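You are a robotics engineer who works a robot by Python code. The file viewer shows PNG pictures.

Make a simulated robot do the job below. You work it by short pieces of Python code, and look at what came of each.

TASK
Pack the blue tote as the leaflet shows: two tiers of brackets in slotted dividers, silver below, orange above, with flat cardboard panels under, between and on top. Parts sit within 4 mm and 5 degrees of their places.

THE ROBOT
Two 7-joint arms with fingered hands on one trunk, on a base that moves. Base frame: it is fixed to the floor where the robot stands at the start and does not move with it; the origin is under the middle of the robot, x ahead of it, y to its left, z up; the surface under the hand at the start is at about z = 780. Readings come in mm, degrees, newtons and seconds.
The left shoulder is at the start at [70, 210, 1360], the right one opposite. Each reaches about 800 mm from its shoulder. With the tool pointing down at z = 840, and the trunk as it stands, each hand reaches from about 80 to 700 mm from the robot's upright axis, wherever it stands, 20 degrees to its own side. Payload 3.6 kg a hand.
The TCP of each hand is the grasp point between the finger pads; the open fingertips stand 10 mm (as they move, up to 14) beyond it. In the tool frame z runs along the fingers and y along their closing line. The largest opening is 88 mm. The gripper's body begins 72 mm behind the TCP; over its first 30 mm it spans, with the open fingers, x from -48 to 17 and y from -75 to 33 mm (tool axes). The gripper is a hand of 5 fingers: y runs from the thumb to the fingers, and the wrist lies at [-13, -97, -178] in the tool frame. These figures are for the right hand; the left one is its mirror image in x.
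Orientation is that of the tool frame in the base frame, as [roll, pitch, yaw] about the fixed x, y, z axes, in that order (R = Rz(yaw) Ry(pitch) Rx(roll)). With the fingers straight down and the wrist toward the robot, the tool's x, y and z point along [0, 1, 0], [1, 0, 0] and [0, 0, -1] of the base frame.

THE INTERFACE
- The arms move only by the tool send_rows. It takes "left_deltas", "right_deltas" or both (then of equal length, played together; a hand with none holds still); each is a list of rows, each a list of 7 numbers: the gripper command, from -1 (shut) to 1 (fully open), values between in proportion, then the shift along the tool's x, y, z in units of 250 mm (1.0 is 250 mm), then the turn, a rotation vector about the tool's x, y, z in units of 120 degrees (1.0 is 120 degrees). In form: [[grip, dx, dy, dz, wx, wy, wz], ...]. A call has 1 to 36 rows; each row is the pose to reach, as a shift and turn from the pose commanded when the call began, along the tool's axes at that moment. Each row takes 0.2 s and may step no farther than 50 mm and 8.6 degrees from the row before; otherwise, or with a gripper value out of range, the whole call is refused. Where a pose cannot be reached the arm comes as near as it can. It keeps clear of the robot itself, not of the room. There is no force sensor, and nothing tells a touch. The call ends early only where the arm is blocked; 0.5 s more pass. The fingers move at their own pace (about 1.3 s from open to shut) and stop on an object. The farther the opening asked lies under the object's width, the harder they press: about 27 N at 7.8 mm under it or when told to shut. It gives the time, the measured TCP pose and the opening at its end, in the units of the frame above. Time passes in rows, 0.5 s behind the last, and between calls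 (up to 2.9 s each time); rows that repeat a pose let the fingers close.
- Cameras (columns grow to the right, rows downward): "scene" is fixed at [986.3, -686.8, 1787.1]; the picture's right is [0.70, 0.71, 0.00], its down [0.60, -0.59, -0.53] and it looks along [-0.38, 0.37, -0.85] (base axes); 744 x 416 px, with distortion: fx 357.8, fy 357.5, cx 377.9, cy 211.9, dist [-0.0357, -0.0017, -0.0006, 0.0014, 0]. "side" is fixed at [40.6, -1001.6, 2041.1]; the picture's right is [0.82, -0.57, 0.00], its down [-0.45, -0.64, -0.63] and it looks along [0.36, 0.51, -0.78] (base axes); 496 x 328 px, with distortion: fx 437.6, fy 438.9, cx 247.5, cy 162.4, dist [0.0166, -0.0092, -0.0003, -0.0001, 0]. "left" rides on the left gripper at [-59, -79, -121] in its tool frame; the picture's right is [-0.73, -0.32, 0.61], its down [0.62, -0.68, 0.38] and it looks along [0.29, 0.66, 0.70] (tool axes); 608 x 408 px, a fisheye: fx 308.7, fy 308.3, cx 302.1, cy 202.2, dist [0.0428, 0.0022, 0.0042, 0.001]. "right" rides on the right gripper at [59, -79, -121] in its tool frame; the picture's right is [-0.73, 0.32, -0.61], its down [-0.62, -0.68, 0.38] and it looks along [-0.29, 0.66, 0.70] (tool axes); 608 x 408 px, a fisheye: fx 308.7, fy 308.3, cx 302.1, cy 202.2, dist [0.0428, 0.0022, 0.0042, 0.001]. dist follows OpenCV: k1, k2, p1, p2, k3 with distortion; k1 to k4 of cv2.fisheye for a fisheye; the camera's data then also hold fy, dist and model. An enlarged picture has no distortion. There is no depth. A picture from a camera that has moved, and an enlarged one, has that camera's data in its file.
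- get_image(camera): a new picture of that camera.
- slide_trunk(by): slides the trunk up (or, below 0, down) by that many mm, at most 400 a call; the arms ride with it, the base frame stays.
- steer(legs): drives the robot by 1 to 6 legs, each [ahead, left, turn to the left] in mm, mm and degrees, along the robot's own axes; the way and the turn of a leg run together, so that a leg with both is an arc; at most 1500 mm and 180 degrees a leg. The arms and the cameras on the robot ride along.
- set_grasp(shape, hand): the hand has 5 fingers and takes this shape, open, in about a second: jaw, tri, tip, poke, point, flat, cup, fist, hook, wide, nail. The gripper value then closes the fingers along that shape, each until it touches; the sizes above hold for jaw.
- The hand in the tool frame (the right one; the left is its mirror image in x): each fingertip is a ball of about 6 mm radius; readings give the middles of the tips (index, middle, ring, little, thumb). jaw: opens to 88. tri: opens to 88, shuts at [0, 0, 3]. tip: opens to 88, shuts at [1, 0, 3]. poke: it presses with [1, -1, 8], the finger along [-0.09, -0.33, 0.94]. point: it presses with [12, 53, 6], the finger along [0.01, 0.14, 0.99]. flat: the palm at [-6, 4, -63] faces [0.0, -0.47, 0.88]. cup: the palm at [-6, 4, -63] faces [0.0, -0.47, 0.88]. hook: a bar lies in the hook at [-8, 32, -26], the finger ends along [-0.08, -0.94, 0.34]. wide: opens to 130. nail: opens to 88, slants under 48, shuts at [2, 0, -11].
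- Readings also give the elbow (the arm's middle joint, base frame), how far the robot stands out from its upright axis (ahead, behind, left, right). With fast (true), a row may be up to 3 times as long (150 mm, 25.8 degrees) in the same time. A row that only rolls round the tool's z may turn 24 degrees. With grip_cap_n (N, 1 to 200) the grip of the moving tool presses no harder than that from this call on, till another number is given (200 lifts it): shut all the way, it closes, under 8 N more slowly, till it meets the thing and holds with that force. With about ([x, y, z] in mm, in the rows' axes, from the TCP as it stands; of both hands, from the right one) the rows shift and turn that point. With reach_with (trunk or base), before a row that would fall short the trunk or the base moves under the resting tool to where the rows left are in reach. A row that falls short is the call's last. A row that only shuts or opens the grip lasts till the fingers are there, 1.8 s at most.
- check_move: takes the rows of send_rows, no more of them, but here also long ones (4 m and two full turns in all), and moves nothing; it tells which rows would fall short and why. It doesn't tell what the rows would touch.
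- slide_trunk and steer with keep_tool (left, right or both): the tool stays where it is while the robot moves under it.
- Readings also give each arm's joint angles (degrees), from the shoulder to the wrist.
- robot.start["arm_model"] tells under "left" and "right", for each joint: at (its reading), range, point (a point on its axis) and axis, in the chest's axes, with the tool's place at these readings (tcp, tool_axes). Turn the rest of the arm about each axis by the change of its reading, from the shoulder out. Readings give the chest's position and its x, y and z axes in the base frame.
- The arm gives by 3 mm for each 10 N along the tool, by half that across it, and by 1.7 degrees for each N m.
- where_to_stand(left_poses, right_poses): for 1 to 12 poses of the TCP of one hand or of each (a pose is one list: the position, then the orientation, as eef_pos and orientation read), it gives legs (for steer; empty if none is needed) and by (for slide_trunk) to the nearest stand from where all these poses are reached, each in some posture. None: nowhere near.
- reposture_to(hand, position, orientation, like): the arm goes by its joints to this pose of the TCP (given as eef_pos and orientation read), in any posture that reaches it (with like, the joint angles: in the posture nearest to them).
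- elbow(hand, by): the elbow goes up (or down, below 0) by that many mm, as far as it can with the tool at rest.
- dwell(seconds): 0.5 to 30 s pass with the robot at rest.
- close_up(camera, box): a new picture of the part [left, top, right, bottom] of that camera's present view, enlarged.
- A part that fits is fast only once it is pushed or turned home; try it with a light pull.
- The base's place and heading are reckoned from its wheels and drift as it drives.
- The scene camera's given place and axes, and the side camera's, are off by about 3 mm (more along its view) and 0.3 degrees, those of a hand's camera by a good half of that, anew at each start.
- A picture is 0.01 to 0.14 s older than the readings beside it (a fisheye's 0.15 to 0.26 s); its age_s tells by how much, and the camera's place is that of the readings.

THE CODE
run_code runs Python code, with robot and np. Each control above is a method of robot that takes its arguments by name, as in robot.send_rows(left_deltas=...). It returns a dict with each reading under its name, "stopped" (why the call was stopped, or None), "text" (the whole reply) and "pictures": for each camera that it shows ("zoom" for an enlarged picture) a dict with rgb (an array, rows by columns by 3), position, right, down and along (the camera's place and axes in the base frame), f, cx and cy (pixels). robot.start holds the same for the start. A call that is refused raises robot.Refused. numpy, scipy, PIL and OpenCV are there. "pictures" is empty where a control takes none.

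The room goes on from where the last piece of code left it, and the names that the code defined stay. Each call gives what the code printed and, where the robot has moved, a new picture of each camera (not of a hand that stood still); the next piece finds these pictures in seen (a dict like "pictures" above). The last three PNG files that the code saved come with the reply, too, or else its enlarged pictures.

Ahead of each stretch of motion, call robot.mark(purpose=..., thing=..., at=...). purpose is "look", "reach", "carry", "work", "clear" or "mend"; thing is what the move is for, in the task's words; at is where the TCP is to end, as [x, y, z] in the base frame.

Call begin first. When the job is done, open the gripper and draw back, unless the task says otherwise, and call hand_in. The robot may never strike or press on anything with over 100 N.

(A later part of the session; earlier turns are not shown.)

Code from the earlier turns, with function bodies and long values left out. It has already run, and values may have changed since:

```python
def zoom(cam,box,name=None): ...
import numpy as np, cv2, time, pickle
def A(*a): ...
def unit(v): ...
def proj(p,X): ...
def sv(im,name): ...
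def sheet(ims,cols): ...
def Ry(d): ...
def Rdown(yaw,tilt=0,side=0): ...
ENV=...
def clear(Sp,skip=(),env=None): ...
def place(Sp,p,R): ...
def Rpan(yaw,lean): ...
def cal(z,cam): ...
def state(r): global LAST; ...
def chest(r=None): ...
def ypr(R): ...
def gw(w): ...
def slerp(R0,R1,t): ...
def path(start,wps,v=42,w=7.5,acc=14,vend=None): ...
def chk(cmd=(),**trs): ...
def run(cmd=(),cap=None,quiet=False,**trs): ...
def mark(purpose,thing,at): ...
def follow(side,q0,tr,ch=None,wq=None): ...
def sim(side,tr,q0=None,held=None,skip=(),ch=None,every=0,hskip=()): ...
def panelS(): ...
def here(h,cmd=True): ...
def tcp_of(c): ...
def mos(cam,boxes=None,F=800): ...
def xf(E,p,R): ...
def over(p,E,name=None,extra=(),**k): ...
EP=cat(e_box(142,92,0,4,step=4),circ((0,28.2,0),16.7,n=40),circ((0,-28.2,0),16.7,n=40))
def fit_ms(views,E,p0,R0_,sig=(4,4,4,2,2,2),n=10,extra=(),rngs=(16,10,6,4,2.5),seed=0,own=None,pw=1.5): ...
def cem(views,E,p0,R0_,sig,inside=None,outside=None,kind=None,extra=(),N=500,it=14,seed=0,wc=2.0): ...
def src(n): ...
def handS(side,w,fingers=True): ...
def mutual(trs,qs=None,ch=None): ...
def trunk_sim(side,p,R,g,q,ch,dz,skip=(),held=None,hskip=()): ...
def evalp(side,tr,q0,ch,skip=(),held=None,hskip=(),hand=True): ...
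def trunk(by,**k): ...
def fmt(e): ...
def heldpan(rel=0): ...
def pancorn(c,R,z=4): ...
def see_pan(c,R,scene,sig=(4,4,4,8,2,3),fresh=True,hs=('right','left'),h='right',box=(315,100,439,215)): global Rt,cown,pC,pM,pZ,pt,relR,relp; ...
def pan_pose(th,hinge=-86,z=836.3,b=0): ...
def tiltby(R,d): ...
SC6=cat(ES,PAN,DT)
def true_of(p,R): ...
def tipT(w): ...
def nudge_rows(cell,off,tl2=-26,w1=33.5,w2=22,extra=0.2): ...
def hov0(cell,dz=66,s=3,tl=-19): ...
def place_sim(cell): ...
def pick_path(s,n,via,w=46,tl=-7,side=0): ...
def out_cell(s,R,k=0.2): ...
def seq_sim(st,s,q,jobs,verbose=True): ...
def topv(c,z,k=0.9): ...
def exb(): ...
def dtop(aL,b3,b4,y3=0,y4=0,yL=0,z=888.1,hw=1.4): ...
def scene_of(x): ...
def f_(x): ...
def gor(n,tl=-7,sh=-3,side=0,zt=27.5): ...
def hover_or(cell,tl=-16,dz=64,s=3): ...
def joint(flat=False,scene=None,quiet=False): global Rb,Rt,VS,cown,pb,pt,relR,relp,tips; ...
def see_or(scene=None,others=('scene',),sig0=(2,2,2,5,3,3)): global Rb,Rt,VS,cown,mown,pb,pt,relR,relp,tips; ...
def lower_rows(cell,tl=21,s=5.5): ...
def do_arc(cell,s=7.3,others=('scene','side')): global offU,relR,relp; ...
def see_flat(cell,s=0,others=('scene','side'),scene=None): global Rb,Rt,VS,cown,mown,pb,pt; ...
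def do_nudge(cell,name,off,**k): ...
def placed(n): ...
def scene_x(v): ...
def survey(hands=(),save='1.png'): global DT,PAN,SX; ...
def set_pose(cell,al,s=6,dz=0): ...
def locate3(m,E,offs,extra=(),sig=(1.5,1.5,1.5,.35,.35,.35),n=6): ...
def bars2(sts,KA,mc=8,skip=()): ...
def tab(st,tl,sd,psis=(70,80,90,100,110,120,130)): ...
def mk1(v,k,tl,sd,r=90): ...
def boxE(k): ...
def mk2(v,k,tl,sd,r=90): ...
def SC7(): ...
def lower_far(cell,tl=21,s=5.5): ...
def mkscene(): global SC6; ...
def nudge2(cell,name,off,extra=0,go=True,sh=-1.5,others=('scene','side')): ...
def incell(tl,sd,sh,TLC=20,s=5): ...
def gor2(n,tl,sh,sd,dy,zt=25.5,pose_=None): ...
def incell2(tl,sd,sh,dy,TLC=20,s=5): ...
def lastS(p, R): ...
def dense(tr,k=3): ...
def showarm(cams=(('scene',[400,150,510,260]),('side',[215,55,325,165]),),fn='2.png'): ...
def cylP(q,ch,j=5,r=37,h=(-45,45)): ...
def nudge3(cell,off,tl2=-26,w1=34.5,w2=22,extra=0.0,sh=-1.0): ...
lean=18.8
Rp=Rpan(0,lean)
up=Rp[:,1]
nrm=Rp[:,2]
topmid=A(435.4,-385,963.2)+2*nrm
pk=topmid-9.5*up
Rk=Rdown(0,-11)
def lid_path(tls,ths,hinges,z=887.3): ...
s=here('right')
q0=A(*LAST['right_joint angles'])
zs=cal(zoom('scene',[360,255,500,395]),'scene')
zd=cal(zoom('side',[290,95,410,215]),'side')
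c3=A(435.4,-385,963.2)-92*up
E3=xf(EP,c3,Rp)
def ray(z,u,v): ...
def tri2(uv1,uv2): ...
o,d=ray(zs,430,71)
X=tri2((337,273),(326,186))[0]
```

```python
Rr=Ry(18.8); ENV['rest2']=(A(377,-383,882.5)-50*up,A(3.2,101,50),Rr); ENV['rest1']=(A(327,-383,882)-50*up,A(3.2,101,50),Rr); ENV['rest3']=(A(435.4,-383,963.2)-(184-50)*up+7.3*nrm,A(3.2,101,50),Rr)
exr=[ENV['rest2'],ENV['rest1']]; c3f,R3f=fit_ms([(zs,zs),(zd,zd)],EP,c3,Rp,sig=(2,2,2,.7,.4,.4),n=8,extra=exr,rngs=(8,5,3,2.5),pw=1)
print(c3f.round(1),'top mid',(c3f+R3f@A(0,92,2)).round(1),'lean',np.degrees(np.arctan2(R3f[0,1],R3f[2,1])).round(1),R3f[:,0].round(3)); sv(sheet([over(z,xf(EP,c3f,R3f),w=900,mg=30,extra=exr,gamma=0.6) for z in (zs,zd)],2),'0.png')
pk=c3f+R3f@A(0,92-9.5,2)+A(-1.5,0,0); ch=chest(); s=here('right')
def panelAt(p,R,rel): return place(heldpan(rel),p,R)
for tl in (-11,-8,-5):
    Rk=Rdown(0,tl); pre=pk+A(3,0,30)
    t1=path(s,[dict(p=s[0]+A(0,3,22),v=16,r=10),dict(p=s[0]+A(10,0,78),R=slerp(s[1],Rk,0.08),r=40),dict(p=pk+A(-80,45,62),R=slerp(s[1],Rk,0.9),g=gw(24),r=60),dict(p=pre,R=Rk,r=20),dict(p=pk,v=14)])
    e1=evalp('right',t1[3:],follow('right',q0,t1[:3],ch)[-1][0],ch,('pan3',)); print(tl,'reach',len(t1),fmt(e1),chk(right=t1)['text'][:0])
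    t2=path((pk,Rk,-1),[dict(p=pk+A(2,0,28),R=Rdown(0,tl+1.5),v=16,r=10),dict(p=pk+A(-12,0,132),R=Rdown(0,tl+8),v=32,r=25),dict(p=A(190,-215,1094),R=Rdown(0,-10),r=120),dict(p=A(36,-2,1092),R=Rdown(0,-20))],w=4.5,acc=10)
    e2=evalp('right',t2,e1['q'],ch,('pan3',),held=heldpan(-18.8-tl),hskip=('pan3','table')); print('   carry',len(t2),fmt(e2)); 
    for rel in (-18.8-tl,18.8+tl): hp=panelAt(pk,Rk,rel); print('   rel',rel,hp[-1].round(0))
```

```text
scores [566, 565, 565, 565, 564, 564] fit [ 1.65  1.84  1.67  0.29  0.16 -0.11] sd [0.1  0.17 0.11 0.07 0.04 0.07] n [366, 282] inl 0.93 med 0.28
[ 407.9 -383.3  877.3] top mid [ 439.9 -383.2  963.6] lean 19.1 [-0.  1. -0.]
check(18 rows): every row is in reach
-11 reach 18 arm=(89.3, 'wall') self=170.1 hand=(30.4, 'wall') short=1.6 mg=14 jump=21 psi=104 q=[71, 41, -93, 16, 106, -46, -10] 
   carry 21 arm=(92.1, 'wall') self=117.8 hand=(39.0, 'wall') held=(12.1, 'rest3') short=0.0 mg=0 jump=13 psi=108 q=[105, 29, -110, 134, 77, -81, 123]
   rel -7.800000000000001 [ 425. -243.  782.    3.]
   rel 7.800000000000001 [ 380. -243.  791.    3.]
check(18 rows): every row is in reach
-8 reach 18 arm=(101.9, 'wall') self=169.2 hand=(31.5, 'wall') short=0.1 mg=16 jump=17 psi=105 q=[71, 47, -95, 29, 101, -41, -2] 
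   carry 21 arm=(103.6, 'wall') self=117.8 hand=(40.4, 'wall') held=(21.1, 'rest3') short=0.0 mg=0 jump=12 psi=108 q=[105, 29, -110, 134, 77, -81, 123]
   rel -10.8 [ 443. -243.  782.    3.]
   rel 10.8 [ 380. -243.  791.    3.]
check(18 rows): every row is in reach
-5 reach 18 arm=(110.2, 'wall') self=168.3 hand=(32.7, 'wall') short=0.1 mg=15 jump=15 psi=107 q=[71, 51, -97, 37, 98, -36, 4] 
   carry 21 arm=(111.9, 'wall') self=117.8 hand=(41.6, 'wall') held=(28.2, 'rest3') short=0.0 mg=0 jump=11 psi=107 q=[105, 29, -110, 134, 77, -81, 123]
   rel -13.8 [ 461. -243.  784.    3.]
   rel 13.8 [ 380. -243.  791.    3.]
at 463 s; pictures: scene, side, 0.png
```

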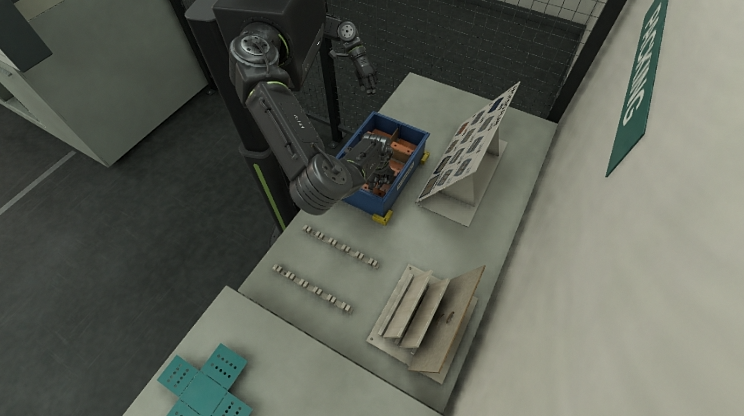

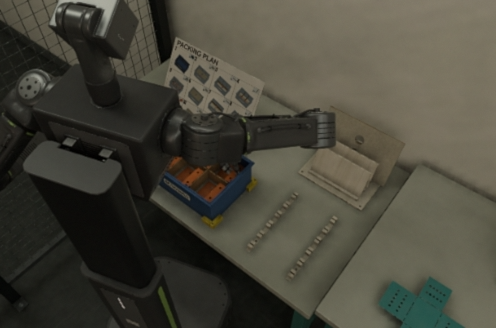

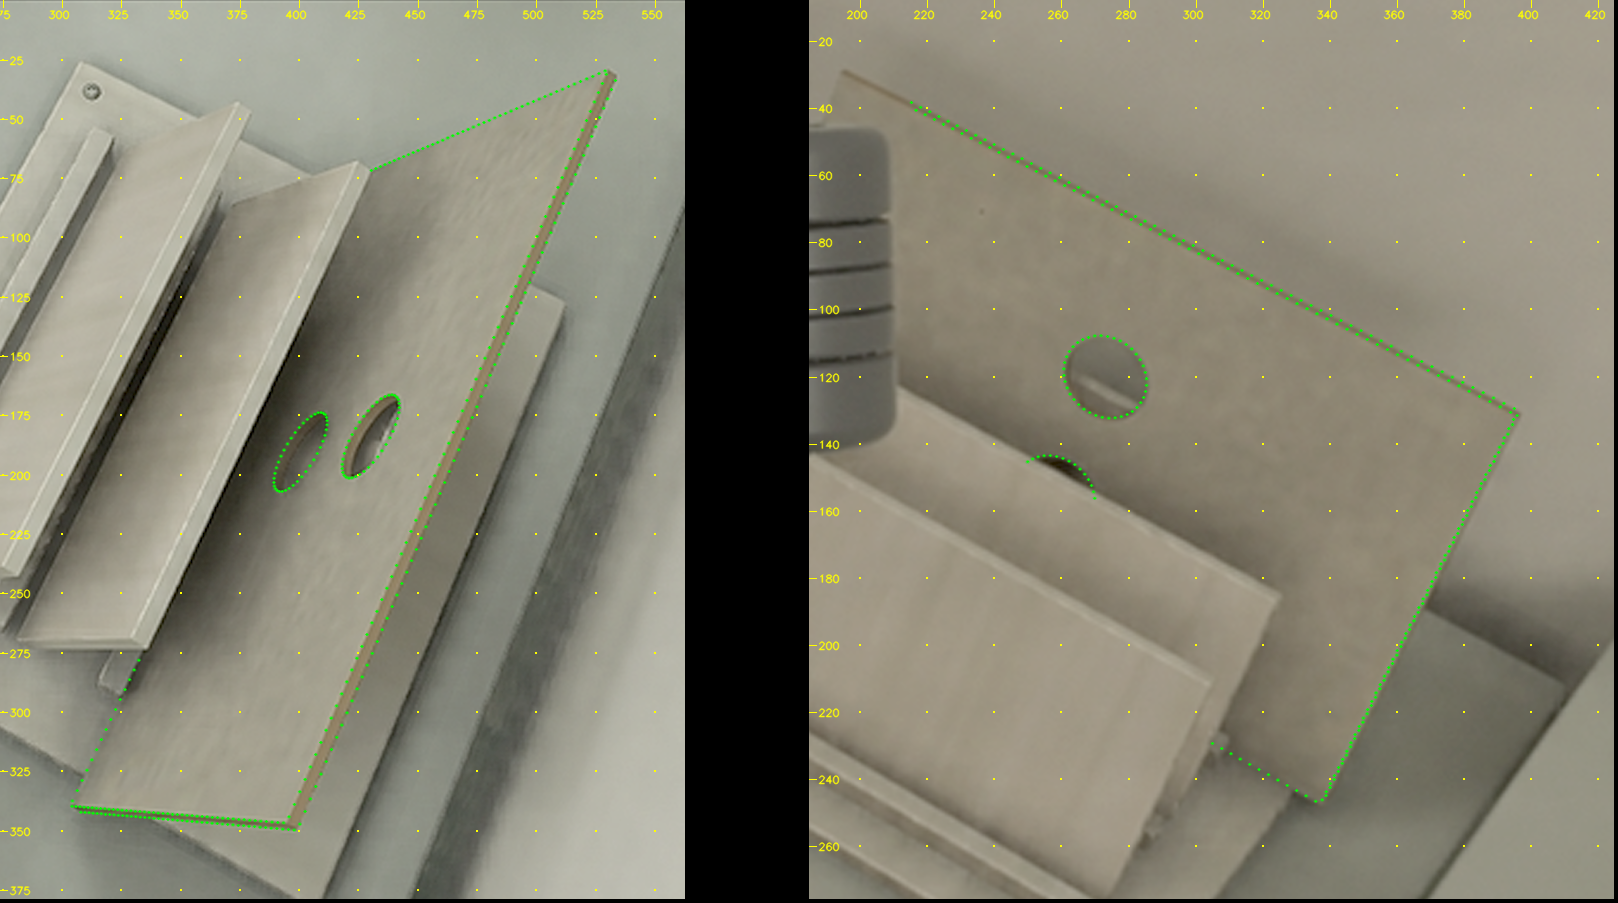

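```python
tl=-9; Rk=Rdown(0,tl); pre=pk+A(3,0,30); REL=19.1+tl; UPZ=86
t1=path(s,[dict(p=s[0]+A(0,3,22),v=16,r=10),dict(p=s[0]+A(10,0,78),R=slerp(s[1],Rk,0.08),r=40),dict(p=pk+A(-80,45,62),R=slerp(s[1],Rk,0.9),g=gw(24),r=60),dict(p=pre,R=Rk)])
q1=sim('right',t1,every=2); x=chk(right=t1); q2=follow('right',q1,[(pk,Rk,-1)],ch)[-1][0]
t2=path((pk,Rk,-1),[dict(p=pk+A(4,0,25),R=Rdown(0,tl+1.2),v=16,r=10),dict(p=pk+A(2,0,60),R=Rdown(0,tl+6),v=20)],w=4.5,acc=10); q3=sim('right',t2,q0=q2,held=heldpan(REL),skip=('pan3',),hskip=('pan3','table'))
print('foot',[place(heldpan(REL),p,R)[-1,:3].round(0).tolist() for p,R,g in t2])
trunk_sim('right',*t2[-1],q3,ch,UPZ,skip=('pan3',),held=heldpan(REL),hskip=('pan3','rest3')); ch2=(ch[0]+A(0,0,UPZ),ch[1]); s2=(t2[-1][0]+A(0,0,UPZ),t2[-1][1],-1)
t3=path(s2,[dict(p=A(200,-225,1098),R=Rdown(0,-11),r=120),dict(p=A(36,-2,1092),R=Rdown(0,-20))],w=4.5,acc=10); q4=sim('right',t3,q0=q3,ch=ch2,held=heldpan(3),skip=('pan3',),hskip=('pan3',),every=2)
L=lid_path((-26,-32,-38,-43,-45,-46,-46),(32,40,50,60,68,75,80.5),[-91]*7); t4=path(t3[-1],[dict(p=p,R=R) for p,R,g in L],v=14); print(fmt(evalp('right',t4,q4,ch2,('pan3',),hand=False)))
pl=here('left'); print('left',pl[0]+A(0,0,UPZ),min((np.linalg.norm(place(heldpan(3),p,R)[:,None,:3]-place(handS('left',88),pl[0]+A(0,0,UPZ),pl[1])[None,:,:3],axis=2)).min() for p,R,g in t3+t4))
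```

```text
right 17 rows arm (96.5, 'wall')@16 self (152.1, 'chest')@2 hand (1.6, 'oB')@0 held - short 0.1 psi [102, 100, 101, 102, 102, 102, 103, 105, 104] end [ 75.  49. -96.  32. 100. -45.   0.]
    0 [  47. -120.  892.] ((144.0, 'toteR'), (161.0, 'chest'), (1.6, 'oB'), (999, '')) [  72.   51. -116.  122.   53.  -54.   11.]
    2 [  56. -122.  944.] ((194.5, 'toteR'), (152.1, 'chest'), (41.6, 'toteF'), (999, '')) [  77.   56. -113.  128.   58.  -58.   15.]
    4 [ 109. -160.  968.] ((217.4, 'leaf'), (197.3, 'chest'), (50.9, 'toteF'), (999, '')) [  81.   66. -110.  126.   62.  -56.   16.]
    6 [ 167. -202.  980.] ((225.8, 'leaf'), (238.4, 'chest'), (86.9, 'toteR'), (999, '')) [  82.   72. -108.  118.   66.  -53.   16.]
    8 [ 225. -244.  991.] ((242.0, 'leaf'), (241.0, 'chest'), (129.8, 'rest1'), (999, '')) [  84.   74. -106.  108.   71.  -51.   18.]
    10 [ 283. -286. 1003.] ((216.3, 'wall'), (240.6, 'chest'), (108.4, 'rest1'), (999, '')) [  84.   74. -105.   97.   74.  -49.   21.]
    12 [ 345. -329. 1011.] ((170.8, 'wall'), (236.2, 'chest'), (73.4, 'pan3'), (999, '')) [  84.   70. -103.   81.   79.  -47.   22.]
    14 [ 410. -368.  996.] ((118.5, 'wall'), (222.4, 'chest'), (21.0, 'pan3'), (999, '')) [  79.   59. -101.   54.   91.  -44.   13.]
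    16 [ 438. -383.  985.] ((96.5, 'wall'), (207.4, 'chest'), (16.1, 'pan3'), (999, '')) [ 75.  49. -96.  32. 100. -45.   0.]
check(17 rows): every row is in reach
right 5 rows arm (99.1, 'wall')@0 self (204.1, 'chest')@0 hand (38.1, 'wall')@1 held (-1.8, 'rest3')@4 short 0.1 psi [104, 105, 105, 105, 105] end [  80.   58. -101.   50.   90.  -39.   14.]
foot [[382.0, -243.0, 800.0], [387.0, -243.0, 815.0], [392.0, -243.0, 829.0], [396.0, -243.0, 840.0], [399.0, -243.0, 846.0]]
  trunk right 86 arm (113.6, 'wall') hand (41.4, 'wall') held (15.6, 'rest2')
right 17 rows arm (119.9, 'wall')@0 self (118.0, 'chest')@16 hand (49.5, 'wall')@0 held (26.6, 'toteR')@10 short 0.0 psi [105, 105, 103, 102, 100, 98, 100, 101, 102] end [  91.   28. -114.  129.   60.  -81.  126.]
    0 [ 429. -378. 1101.] ((119.9, 'wall'), (224.2, 'chest'), (49.5, 'wall'), (43.2, 'rest3')) [  81.   60. -102.   54.   88.  -39.   18.]
    2 [ 389. -351. 1100.] ((152.0, 'wall'), (232.6, 'chest'), (89.5, 'wall'), (42.8, 'rest2')) [  85.   67. -106.   72.   76.  -41.   34.]
    4 [ 322. -306. 1099.] ((207.6, 'wall'), (240.0, 'chest'), (155.2, 'wall'), (52.7, 'rest1')) [  87.   73. -107.   94.   63.  -49.   53.]
    6 [ 254. -258. 1098.] ((265.1, 'wall'), (242.5, 'chest'), (212.2, 'leaf'), (75.3, 'leaf')) [  87.   76. -108.  111.   55.  -57.   67.]
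    8 [ 193. -203. 1097.] ((298.2, 'leaf'), (236.5, 'chest'), (183.2, 'leaf'), (43.8, 'toteF')) [  86.   73. -108.  124.   50.  -66.   81.]
    10 [ 138. -141. 1096.] ((295.6, 'leaf'), (178.0, 'chest'), (176.5, 'leaf'), (26.6, 'toteR')) [  84.   63. -108.  131.   49.  -75.   95.]
    12 [  89.  -74. 1094.] ((307.1, 'leaf'), (138.4, 'chest'), (181.8, 'toteF'), (27.4, 'toteR')) [  88.   47. -113.  133.   53.  -80.  111.]
    14 [  51.  -22. 1093.] ((326.6, 'wall'), (123.0, 'chest'), (184.6, 'rib2'), (28.3, 'toteR')) [  90.   33. -114.  131.   58.  -81.  122.]
    16 [  36.   -2. 1092.] ((323.4, 'wall'), (118.0, 'chest'), (189.1, 'toteF'), (29.7, 'toteR')) [  91.   28. -114.  129.   60.  -81.  126.]
arm=(113.3, 'fin1') self=109.3 short=0.0 mg=1 jump=5 psi=104 q=[69, 24, -116, 82, 83, -56, 81]
left [-176.17  224.69 1003.13] 123.70790169724347
at 463 s; pictures: scene, side
```

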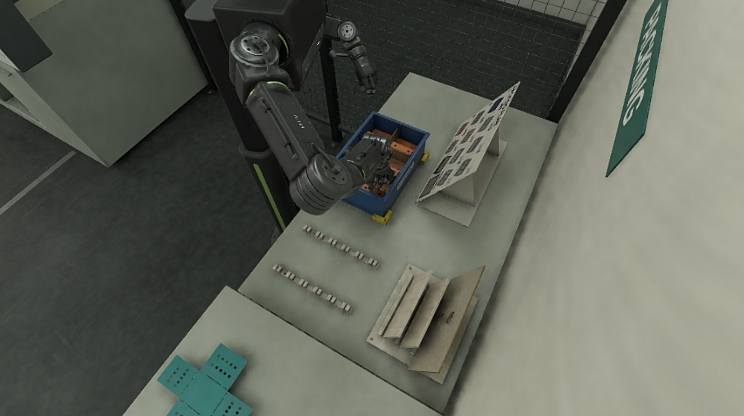

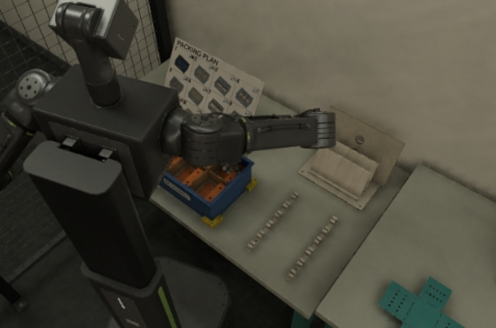

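```python
mark('reach','top panel',pk); r=run(cmd=('right',),right=t1); survey(save='1.png')
m=mos('right'); c=cal(m,'right'); cP,RP=cem([(c,m)],EP,c3f,R3f,(3,3,3,1,1,1),extra=exr); cP,RP=fit_ms([(c,m)],EP,cP,RP,sig=(2,2,2,.5,.5,.5),n=6,extra=exr,rngs=(12,8,4,2.5),pw=1)
print(cP.round(1),'top mid',(cP+RP@A(0,92,2)).round(1),'lean',np.degrees(np.arctan2(RP[0,1],RP[2,1])).round(1),RP[:,0].round(3)); sv(over(c,xf(EP,cP,RP),w=1000,mg=30,extra=exr,gamma=0.6),'0.png')
```

```text
t 467.7 stopped None stand [-311.7  -57.3   18.2 1318.9]
  right [ 439.2 -381.9  984.2] [-0.1 -9.3 -0. ] w 22.6 q [ 75.  50. -96.  34.  98. -45.   2.] psi 104
   err [ 0.9  1.3 -0.5] [ 0.    0.3  -0.14]
L2 -0.5 S3 50.3 S4 -50.0 top 887.2 | panel (0.2,-1.4) 0.24 z 840.7 cams [[0.0, 0.2, 0.5], [0.6, -0.1, 0.4]]
   oA [ -50.1 -100.6  840.1] 0.7
   oC [ 48.3  -1.  840.1] 1.1
   oD [-50.9  99.9 840.1] 0.5
   oE [ 50.4 100.5 840.1] -1.4
   oF [-49.3  -1.1 840.1] 0.7
   oB [  49.9 -100.3  840.1] 1.9
scores [217, 217, 217, 217, 115, 73] fit [ 0.23  0.19 -0.03  0.01  0.01  0.05] sd [0.05 0.08 0.03 0.03 0.02 0.03] n [259] inl 0.88 med 0.26
[ 403.4 -386.5  877.1] top mid [ 434.8 -386.4  963.7] lean 18.7 [-0.  1.  0.]
at 468 s; pictures: scene, right, side, 1.png, 0.png
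```

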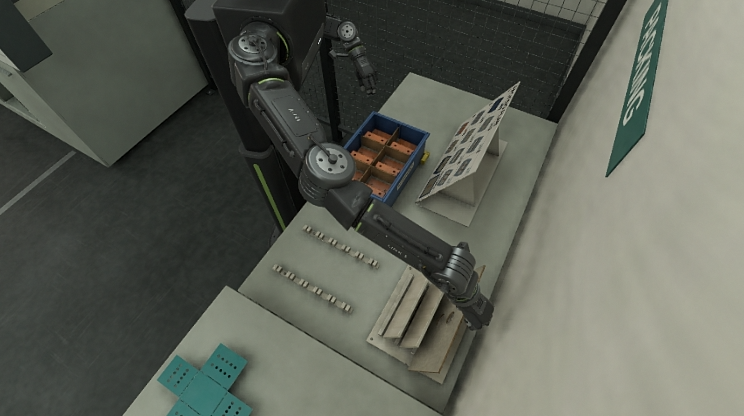

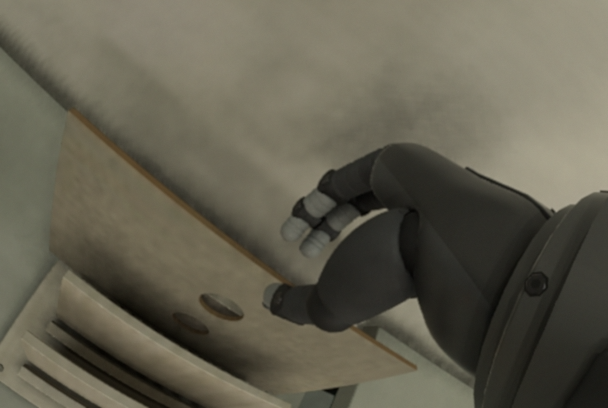

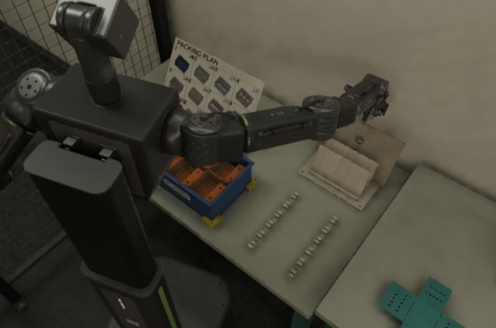

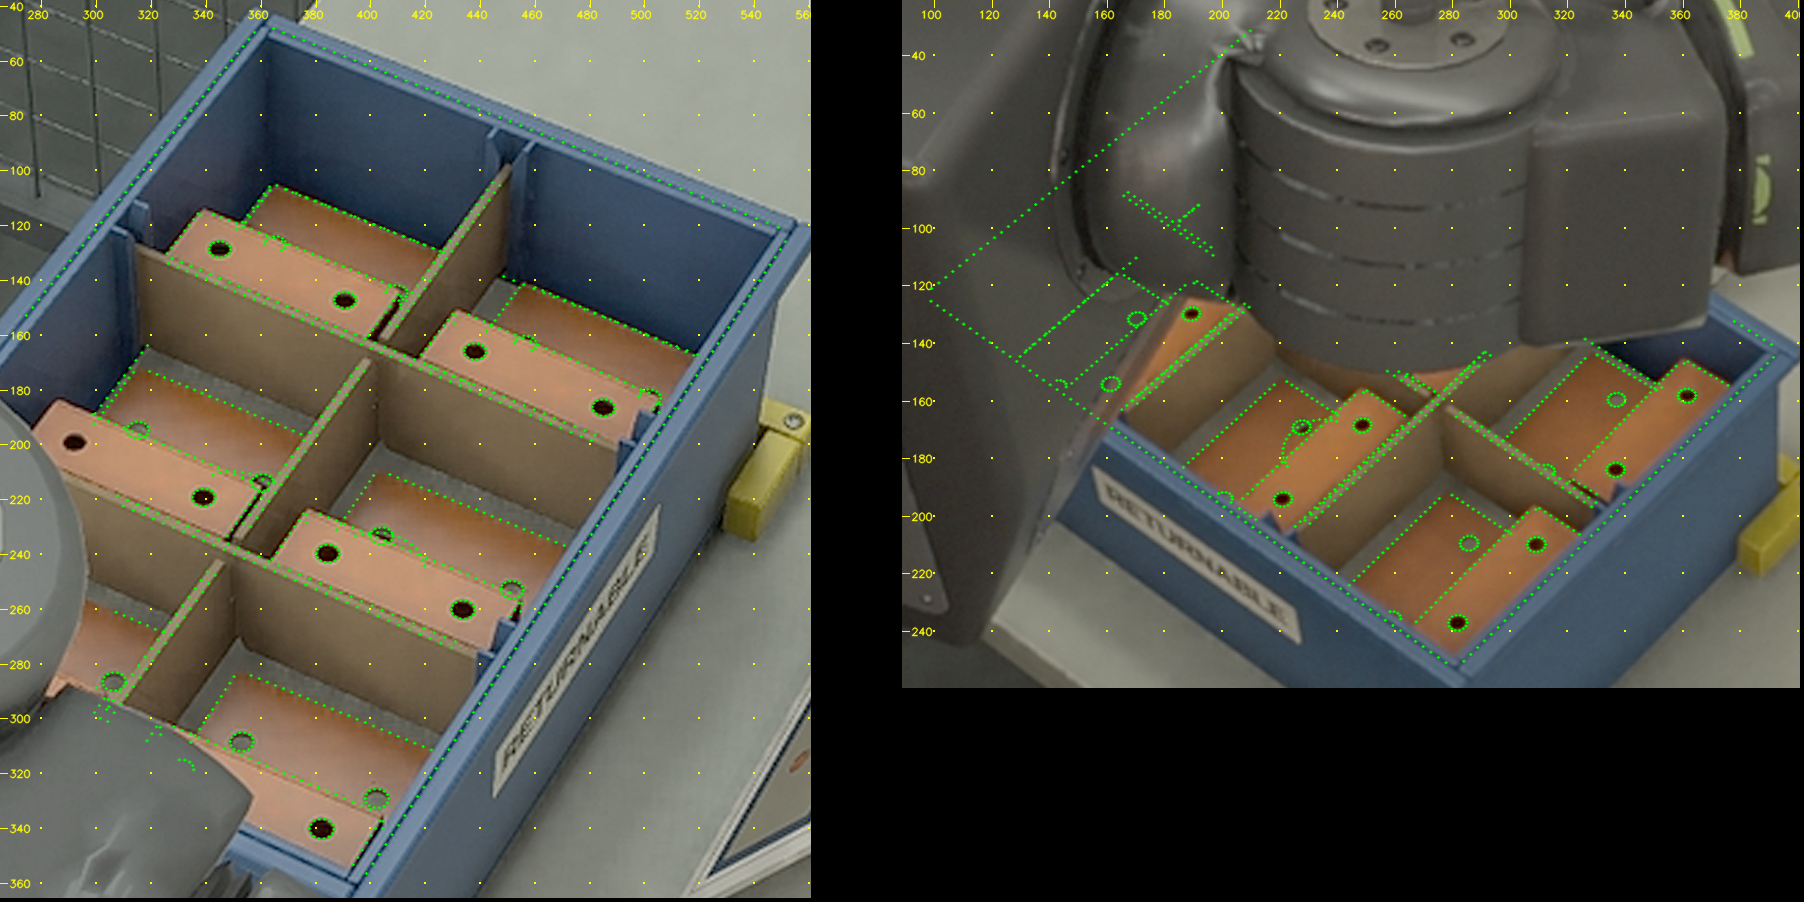

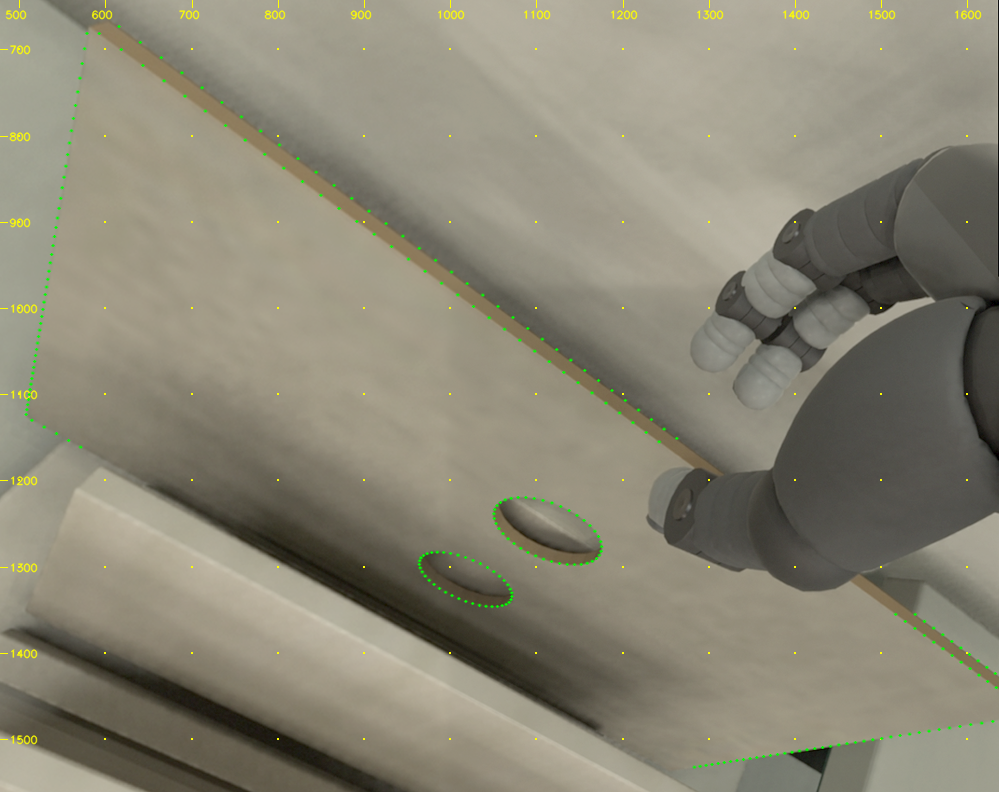

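```python
up=RP[:,1]; pk=cP+RP@A(0,92-10,2); tl=-10; Rk=Rdown(0,tl); s=here('right'); print(pk)
t=path(s,[dict(p=pk+16*up,R=Rk,v=14,r=6),dict(p=pk,v=10)])+[(pk,Rk,-1)]; sim('right',t,skip=('pan3',)); x=chk(right=t); assert 'every row is in reach' in x['text']
mark('reach','top panel',pk); r=run(cmd=('right',),right=t,cap=6)
m=mos('right'); c=cal(m,'right'); cP,RP=fit_ms([(c,m)],EP,cP,RP,sig=(2,2,2,1,.7,.7),n=8,extra=exr,rngs=(14,8,4,2.5),pw=1); ptc,Rtc=tcp_of(c); relp,relR=Rtc.T@(cP-ptc),Rtc.T@RP
print('TCP in panel',(-relR.T@relp).round(1),'lean',np.degrees(np.arctan2(RP[0,1],RP[2,1])).round(1),RP[:,0].round(3),'tips',[(relR.T@(A(*x)-relp)).round(1).tolist() for x in np.array(LAST['right_fingertips'])[[0,1,4]]]); sv(over(c,xf(EP,cP,RP),w=900,mg=30,extra=exr,gamma=0.6),'0.png')
```

```text
[ 431.57 -386.43  954.19]
right 5 rows arm (95.0, 'wall')@1 self (202.6, 'chest')@3 hand (29.7, 'wall')@0 held - short 0.0 psi [104, 104, 104, 104, 104] end [ 71.  46. -94.  27. 102. -43.  -4.]
check(5 rows): every row is in reach
t 470.3 stopped None stand [-311.7  -57.3   18.2 1318.9]
  right [ 432.5 -387.2  954.3] [ -0.2 -10.1  -0.1] w 0.1 q [ 71.  47. -94.  29. 101. -43.  -2.] psi 105
   err [ 0.9 -0.7  0.1] [-0.1   0.1  -0.14]
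scores [204, 204, 204, 204, 204, 100] fit [ 1.39  0.03 -1.67 -0.19 -0.03  0.14] sd [0.05 0.06 0.03 0.03 0.02 0.03] n [230] inl 0.97 med 0.30
TCP in panel [-1.2 82.   3.9] lean 18.5 [-0.  1.  0.] tips [[5.9, 79.6, 9.5], [-8.2, 78.8, 9.1], [-0.7, 77.8, -3.1]]
at 470 s; pictures: scene, right, side, 0.png
```

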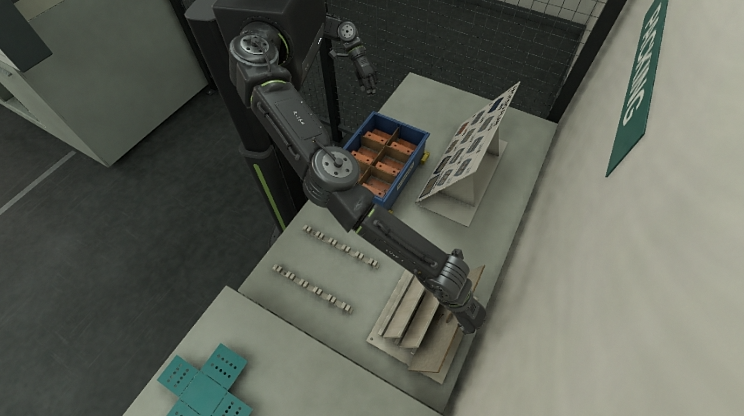

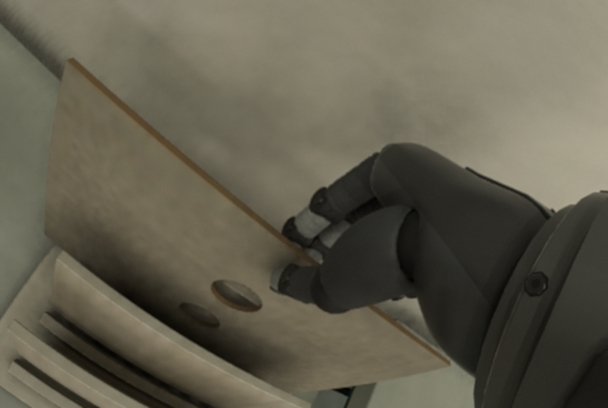

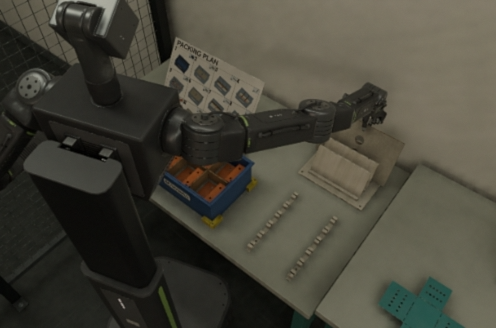

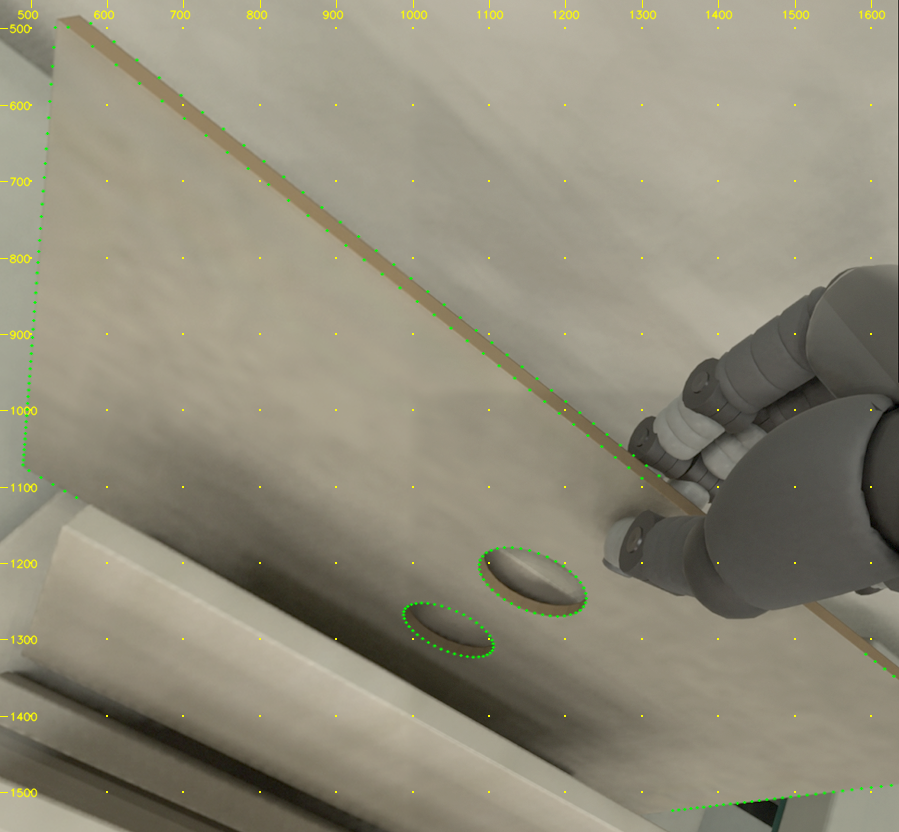

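```python
t2=path((pk,Rk,-1),[dict(p=pk+A(4,0,25),R=Rdown(0,tl+1.0),v=14,r=10),dict(p=pk+A(3,0,60),R=Rdown(0,tl+5),v=18)],w=4.5,acc=10); sim('right',t2,skip=('pan3',)); x=chk(right=t2); assert 'every row is in reach' in x['text']
mark('carry','top panel',A(85,0,921)); r=run(cmd=('right',),right=t2); ENV.pop('pan3',None)
m=mos('right'); c=cal(m,'right'); ptc,Rtc=tcp_of(c); cP,RP=cem([(c,m)],EP,ptc+Rtc@relp,Rtc@relR,(2,3,2,3,2,4),extra=exr); cP,RP=fit_ms([(c,m)],EP,cP,RP,sig=(2,2,2,1,.7,.7),n=6,extra=exr,rngs=(14,8,4,2.5),pw=1); relp,relR=Rtc.T@(cP-ptc),Rtc.T@RP
print('TCP in panel',(-relR.T@relp).round(1),'lean',np.degrees(np.arctan2(RP[0,1],RP[2,1])).round(1),RP[:,0].round(3),'front corners (true)',(pancorn(cP,RP,0)+A(4.5,3,0)).round(0).tolist()); sv(over(c,xf(EP,cP,RP),w=900,mg=30,extra=exr,gamma=0.6),'0.png')
```

```text
right 5 rows arm (99.3, 'wall')@0 self (205.4, 'chest')@0 hand (41.5, 'wall')@1 held - short 0.0 psi [104, 104, 104, 104, 103] end [ 79.  58. -98.  48.  91. -42.  12.]
check(5 rows): every row is in reach
t 471.7 stopped None stand [-311.7  -57.3   18.2 1322.3]
  right [ 435.2 -387.7 1013.2] [-0.1 -5.3 -0.2] w 0.1 q [  80.   58. -100.   49.   91.  -42.   12.] psi 105
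   err [ 0.7 -1.2 -1. ] [-0.2   0.3  -0.04]
scores [273, 273, 273, 273, 153, 127] fit [ 0.2  -0.    0.    0.03  0.    0.01] sd [0.05 0.05 0.03 0.02 0.02 0.03] n [306] inl 0.97 med 0.33
TCP in panel [-0.8 81.8  3.2] lean 14.2 [ 0.06  1.   -0.01] front corners (true) [[402.0, -239.0, 845.0], [384.0, -523.0, 848.0], [447.0, -241.0, 1024.0], [430.0, -524.0, 1026.0]]
at 472 s; pictures: scene, right, side, 0.png
```

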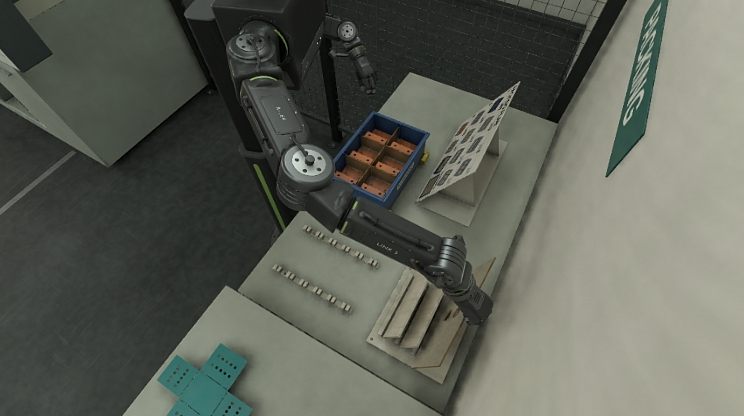

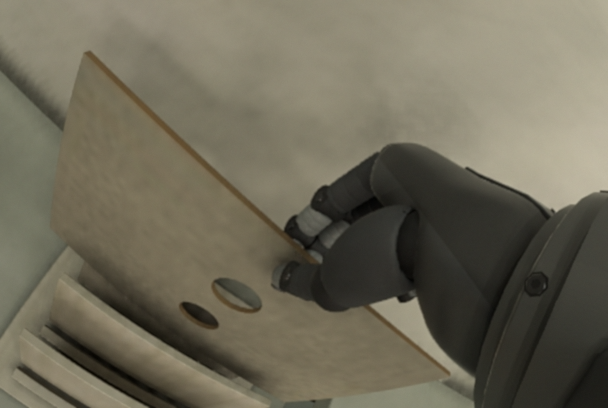

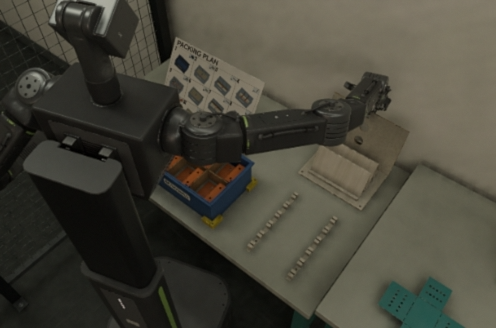

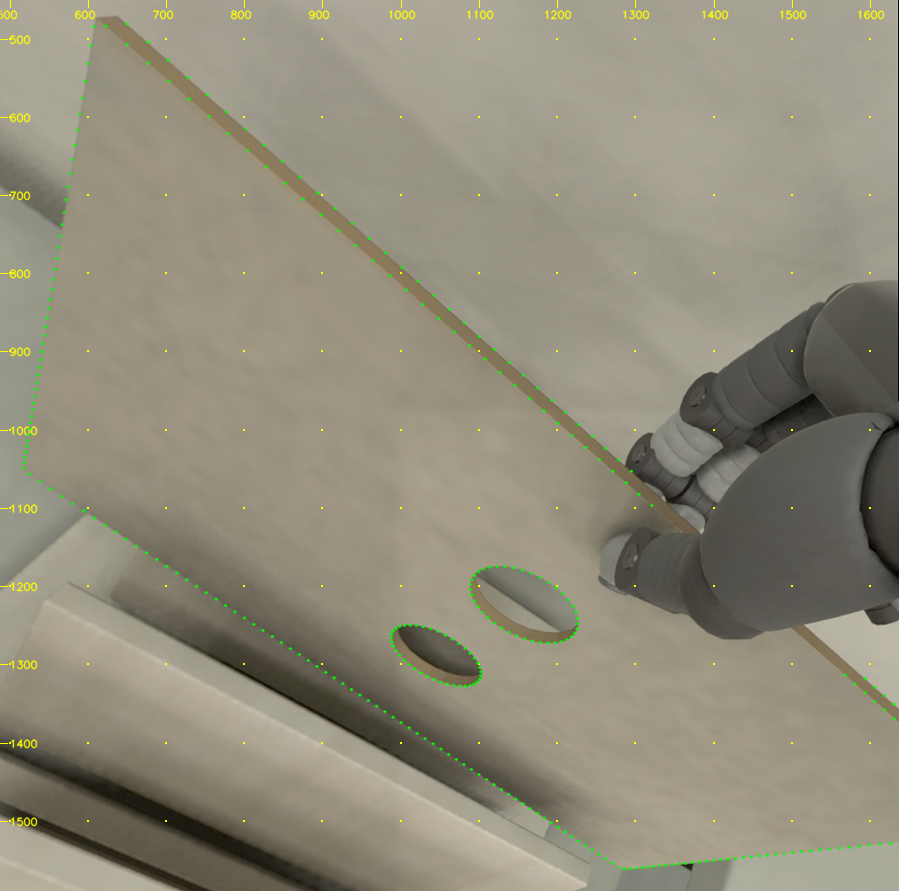

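```python
r=trunk(83)
def own_pan(sig=(2,3,2,3,2,4),extra=()):
    global relp,relR,cP,RP
    m=mos('right'); c=cal(m,'right'); ptc,Rtc=tcp_of(c); cP,RP=cem([(c,m)],EP,ptc+Rtc@relp,Rtc@relR,sig,extra=extra); cP,RP=fit_ms([(c,m)],EP,cP,RP,sig=(2,2,2,1,.7,.7),n=6,extra=extra,rngs=(14,8,4,2.5),pw=1); relp,relR=Rtc.T@(cP-ptc),Rtc.T@RP
    print('TCP in panel',(-relR.T@relp).round(1),'lean',np.degrees(np.arctan2(RP[0,1],RP[2,1])).round(1),RP[:,0].round(3),'corners',pancorn(cP,RP).round(0).tolist()); sv(over(c,xf(EP,cP,RP),w=900,mg=30,extra=extra,gamma=0.6),'0.png')
own_pan()
```

```text
sync left [-176.2  224.7 1000.1] [-28.48  13.59   0.06] read-cmd [ 0.9 -1.3 -1. ]
sync right [ 434.7 -387.1 1097.6] [ 0.01 -5.01 -0.02] read-cmd [ 1.2 -0.7 -1.6]
None [-311.7  -57.3   18.2 1400.5] 473.4
scores [262, 262, 262, 262, 136, 125] fit [ 0.19 -0.14  0.07  0.07 -0.01 -0.02] sd [0.05 0.06 0.03 0.02 0.02 0.03] n [306] inl 0.92 med 0.32
TCP in panel [-0.8 81.6  3.3] lean 10.8 [ 0.08  1.   -0.03] corners [[414.0, -247.0, 923.0], [392.0, -530.0, 931.0], [449.0, -245.0, 1104.0], [426.0, -528.0, 1111.0]]
at 473 s; pictures: scene, right, left, side, 0.png
```

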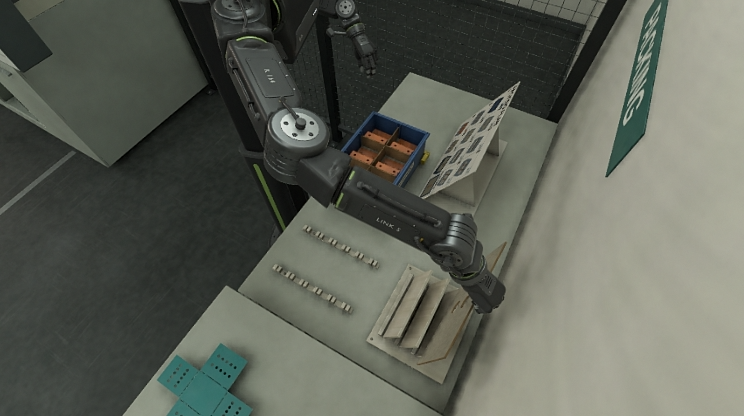

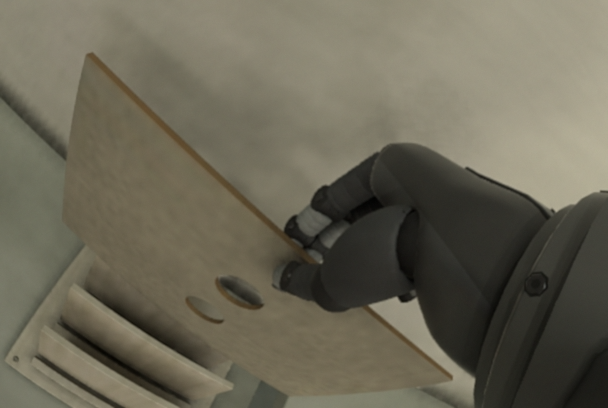

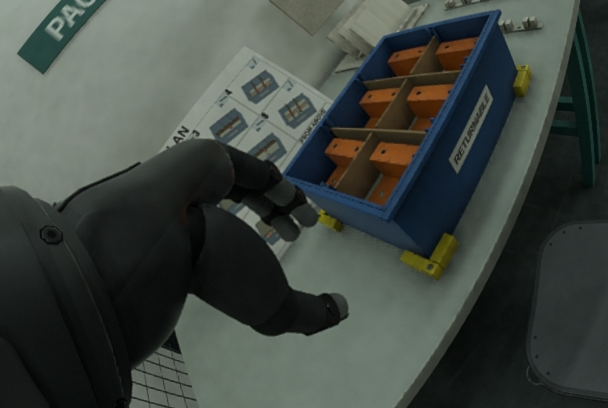

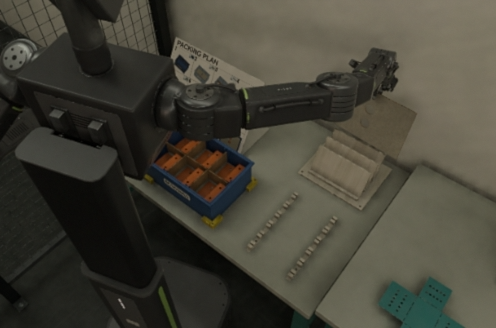

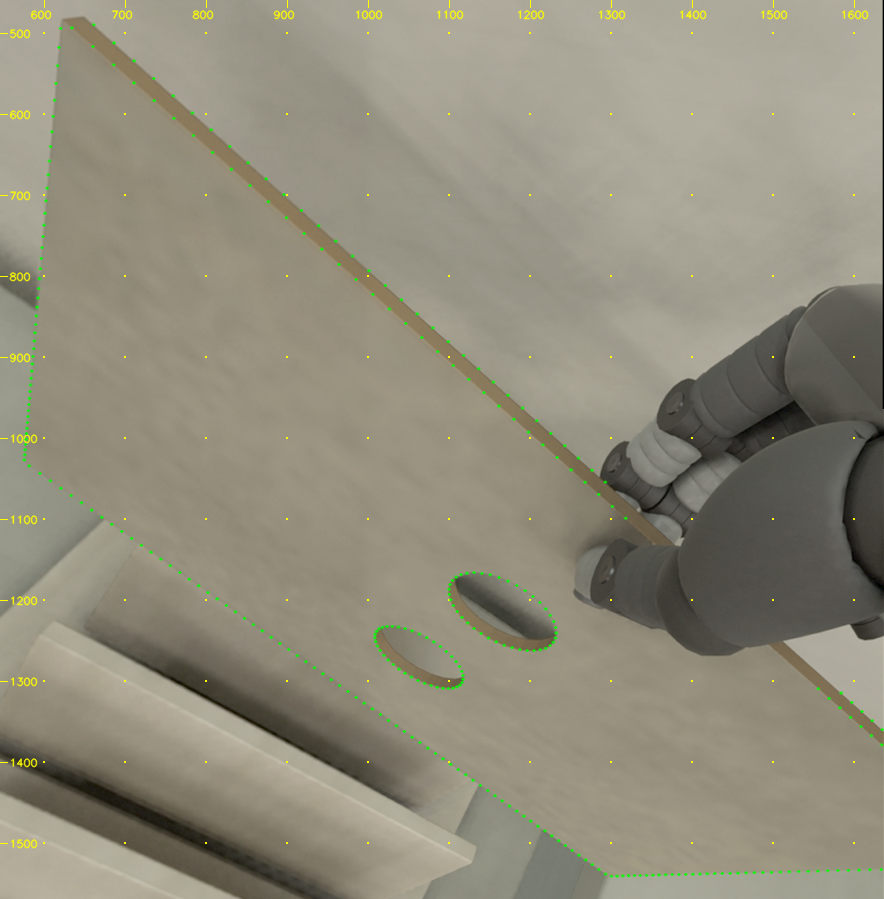

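```python
Rsq=Rpan(0,10.8)@relR.T; Rh=tiltby(Rsq,15); print(ypr(Rsq),ypr(Rh)); held=place(panelS(),relp,relR); s=(*here('right')[:2],-1)
t3=path(s,[dict(p=A(200,-228,1099),R=slerp(s[1],Rh,0.45),r=120),dict(p=A(22,-2,1090),R=Rh)],w=4.5,acc=8,v=38); sim('right',t3,held=held,every=2); x=chk(right=t3); mutual({'right':t3,'left':[here('left')]})
hv=place(place(panelS(),relp,relR),t3[-1][0],tiltby(Rh,-12)); print('if it droops',clear(hv),'min held',min(clear(place(held,p,tiltby(R,-12*i/len(t3))))[0] for i,(p,R,g) in enumerate(t3)))
```

```text
[ 4.64 -4.97  1.53] [  4.92 -19.92   2.81]
right 19 rows arm (115.3, 'wall')@0 self (101.3, 'chest')@18 hand (49.7, 'wall')@0 held (29.3, 'toteF')@10 short 0.0 psi [105, 105, 102, 100, 97, 98, 99] end [  88.   30. -113.  133.   56.  -81.  125.]
    0 [ 428. -383. 1098.] ((115.3, 'wall'), (223.4, 'chest'), (49.7, 'wall'), (42.6, 'rest3')) [  82.   59. -102.   53.   90.  -41.   15.]
    2 [ 395. -360. 1098.] ((141.6, 'wall'), (231.2, 'chest'), (82.3, 'wall'), (42.7, 'rest2')) [  85.   65. -105.   68.   81.  -42.   29.]
    4 [ 338. -321. 1098.] ((189.8, 'wall'), (238.9, 'chest'), (139.2, 'wall'), (51.1, 'rest1')) [  87.   72. -107.   88.   68.  -47.   45.]
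    6 [ 275. -278. 1098.] ((243.5, 'wall'), (242.9, 'chest'), (200.7, 'wall'), (91.6, 'leaf')) [  88.   76. -108.  106.   60.  -54.   59.]
    8 [ 216. -230. 1098.] ((294.0, 'wall'), (242.7, 'chest'), (196.0, 'leaf'), (60.9, 'toteF')) [  87.   76. -108.  119.   54.  -61.   72.]
    10 [ 162. -177. 1097.] ((300.2, 'leaf'), (206.2, 'chest'), (180.6, 'leaf'), (29.3, 'toteF')) [  86.   71. -109.  129.   50.  -68.   85.]
    12 [ 114. -119. 1095.] ((302.5, 'leaf'), (155.7, 'chest'), (182.3, 'toteF'), (31.9, 'toteR')) [  84.   60. -108.  134.   49.  -76.   98.]
    14 [  67.  -60. 1092.] ((318.3, 'leaf'), (120.3, 'chest'), (181.2, 'rib2'), (32.2, 'toteR')) [  85.   46. -110.  135.   51.  -80.  112.]
    16 [  35.  -18. 1091.] ((326.5, 'wall'), (106.3, 'chest'), (186.6, 'rib2'), (32.1, 'toteR')) [  88.   34. -113.  134.   54.  -80.  122.]
    18 [  22.   -2. 1090.] ((323.6, 'wall'), (101.3, 'chest'), (191.5, 'toteF'), (33.2, 'toteR')) [  88.   30. -113.  133.   56.  -81.  125.]
check(19 rows): every row is in reach
arms apart 258 @18 [310, 310, 310, 310, 310, 310, 310, 310, 278, 257]
if it droops (21.3, 'toteR') min held 21.0
at 473 s; pictures: scene, side
```

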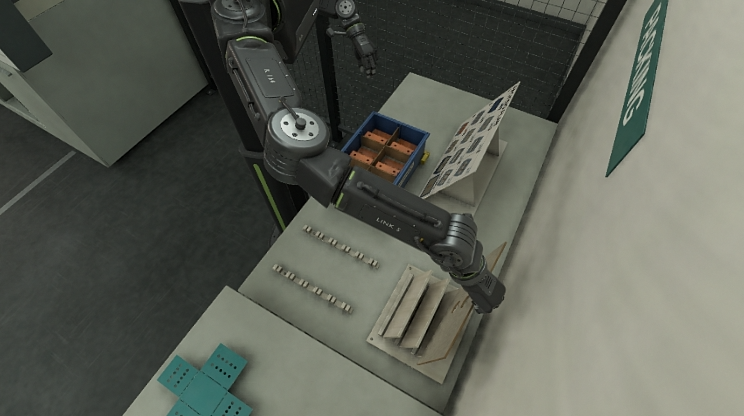

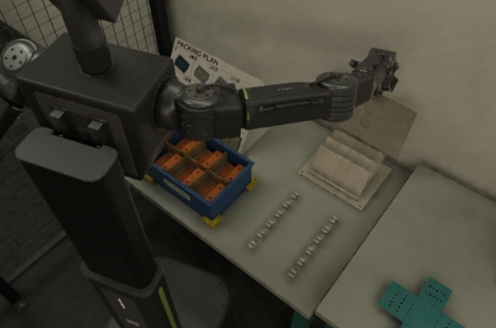

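```python
mark('carry','top panel',A(85,0,921)); r=run(cmd=('right',),right=t3); pt,Rt=here('right')[:2]
cP,RP=see_pan(pt+Rt@relp,Rt@relR,SC6,sig=(4,6,6,8,3,4))
```

```text
t 478.5 stopped None stand [-311.7  -57.3   18.2 1400.5]
  right [  22.1   -1.6 1089.5] [  5.1 -19.9   3. ] w 0.1 q [ 100.   24. -124.  134.   58.  -71.  132.] psi 113
   err [ 0.1  0.4 -0.5] [ 0.16 -0.03  0.1 ]
scores [275, 275, 275, 275, 148, 130] fit [-0.51  1.37 -0.74 -0.2  -0.03  0.03] sd [0.05 0.06 0.03 0.02 0.02 0.03] n [307] inl 0.96 med 0.30
cam [-3.68 -0.59 -0.18  0.63  0.32 -0.28] scores [379, 379, 379, 379, 379] of 487
cam [-0.98  0.61  1.5  -0.15 -0.2  -0.07] scores [651, 651, 651, 651, 651] of 741
own [ -12.5    1.7 1015.3] [[-44.7, 142.6, 927.2], [-44.1, -141.4, 930.6], [26.4, 144.8, 1096.9], [27.0, -139.2, 1100.3]]
scores [549, 548, 548, 353] fit [ 0.28 -0.23  0.18  0.06 -0.03 -0.07] sd [0.03 0.04 0.02 0.02 0.01 0.02] n [306, 278, 254] inl 0.65 med 0.65
true-cmd [ 0.2  3.4 -0.9] panel [ -12.4    2.  1015. ] tilt 22.8 x [-0.    1.   -0.01] TCP in it [-1.7 81.7  3.3] 
 corners [[-44.7, 142.8, 926.7], [-44.1, -141.2, 930.6], [26.6, 145.2, 1096.4], [27.2, -138.8, 1100.2]]
at 479 s; pictures: scene, right, side, 0.png
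```

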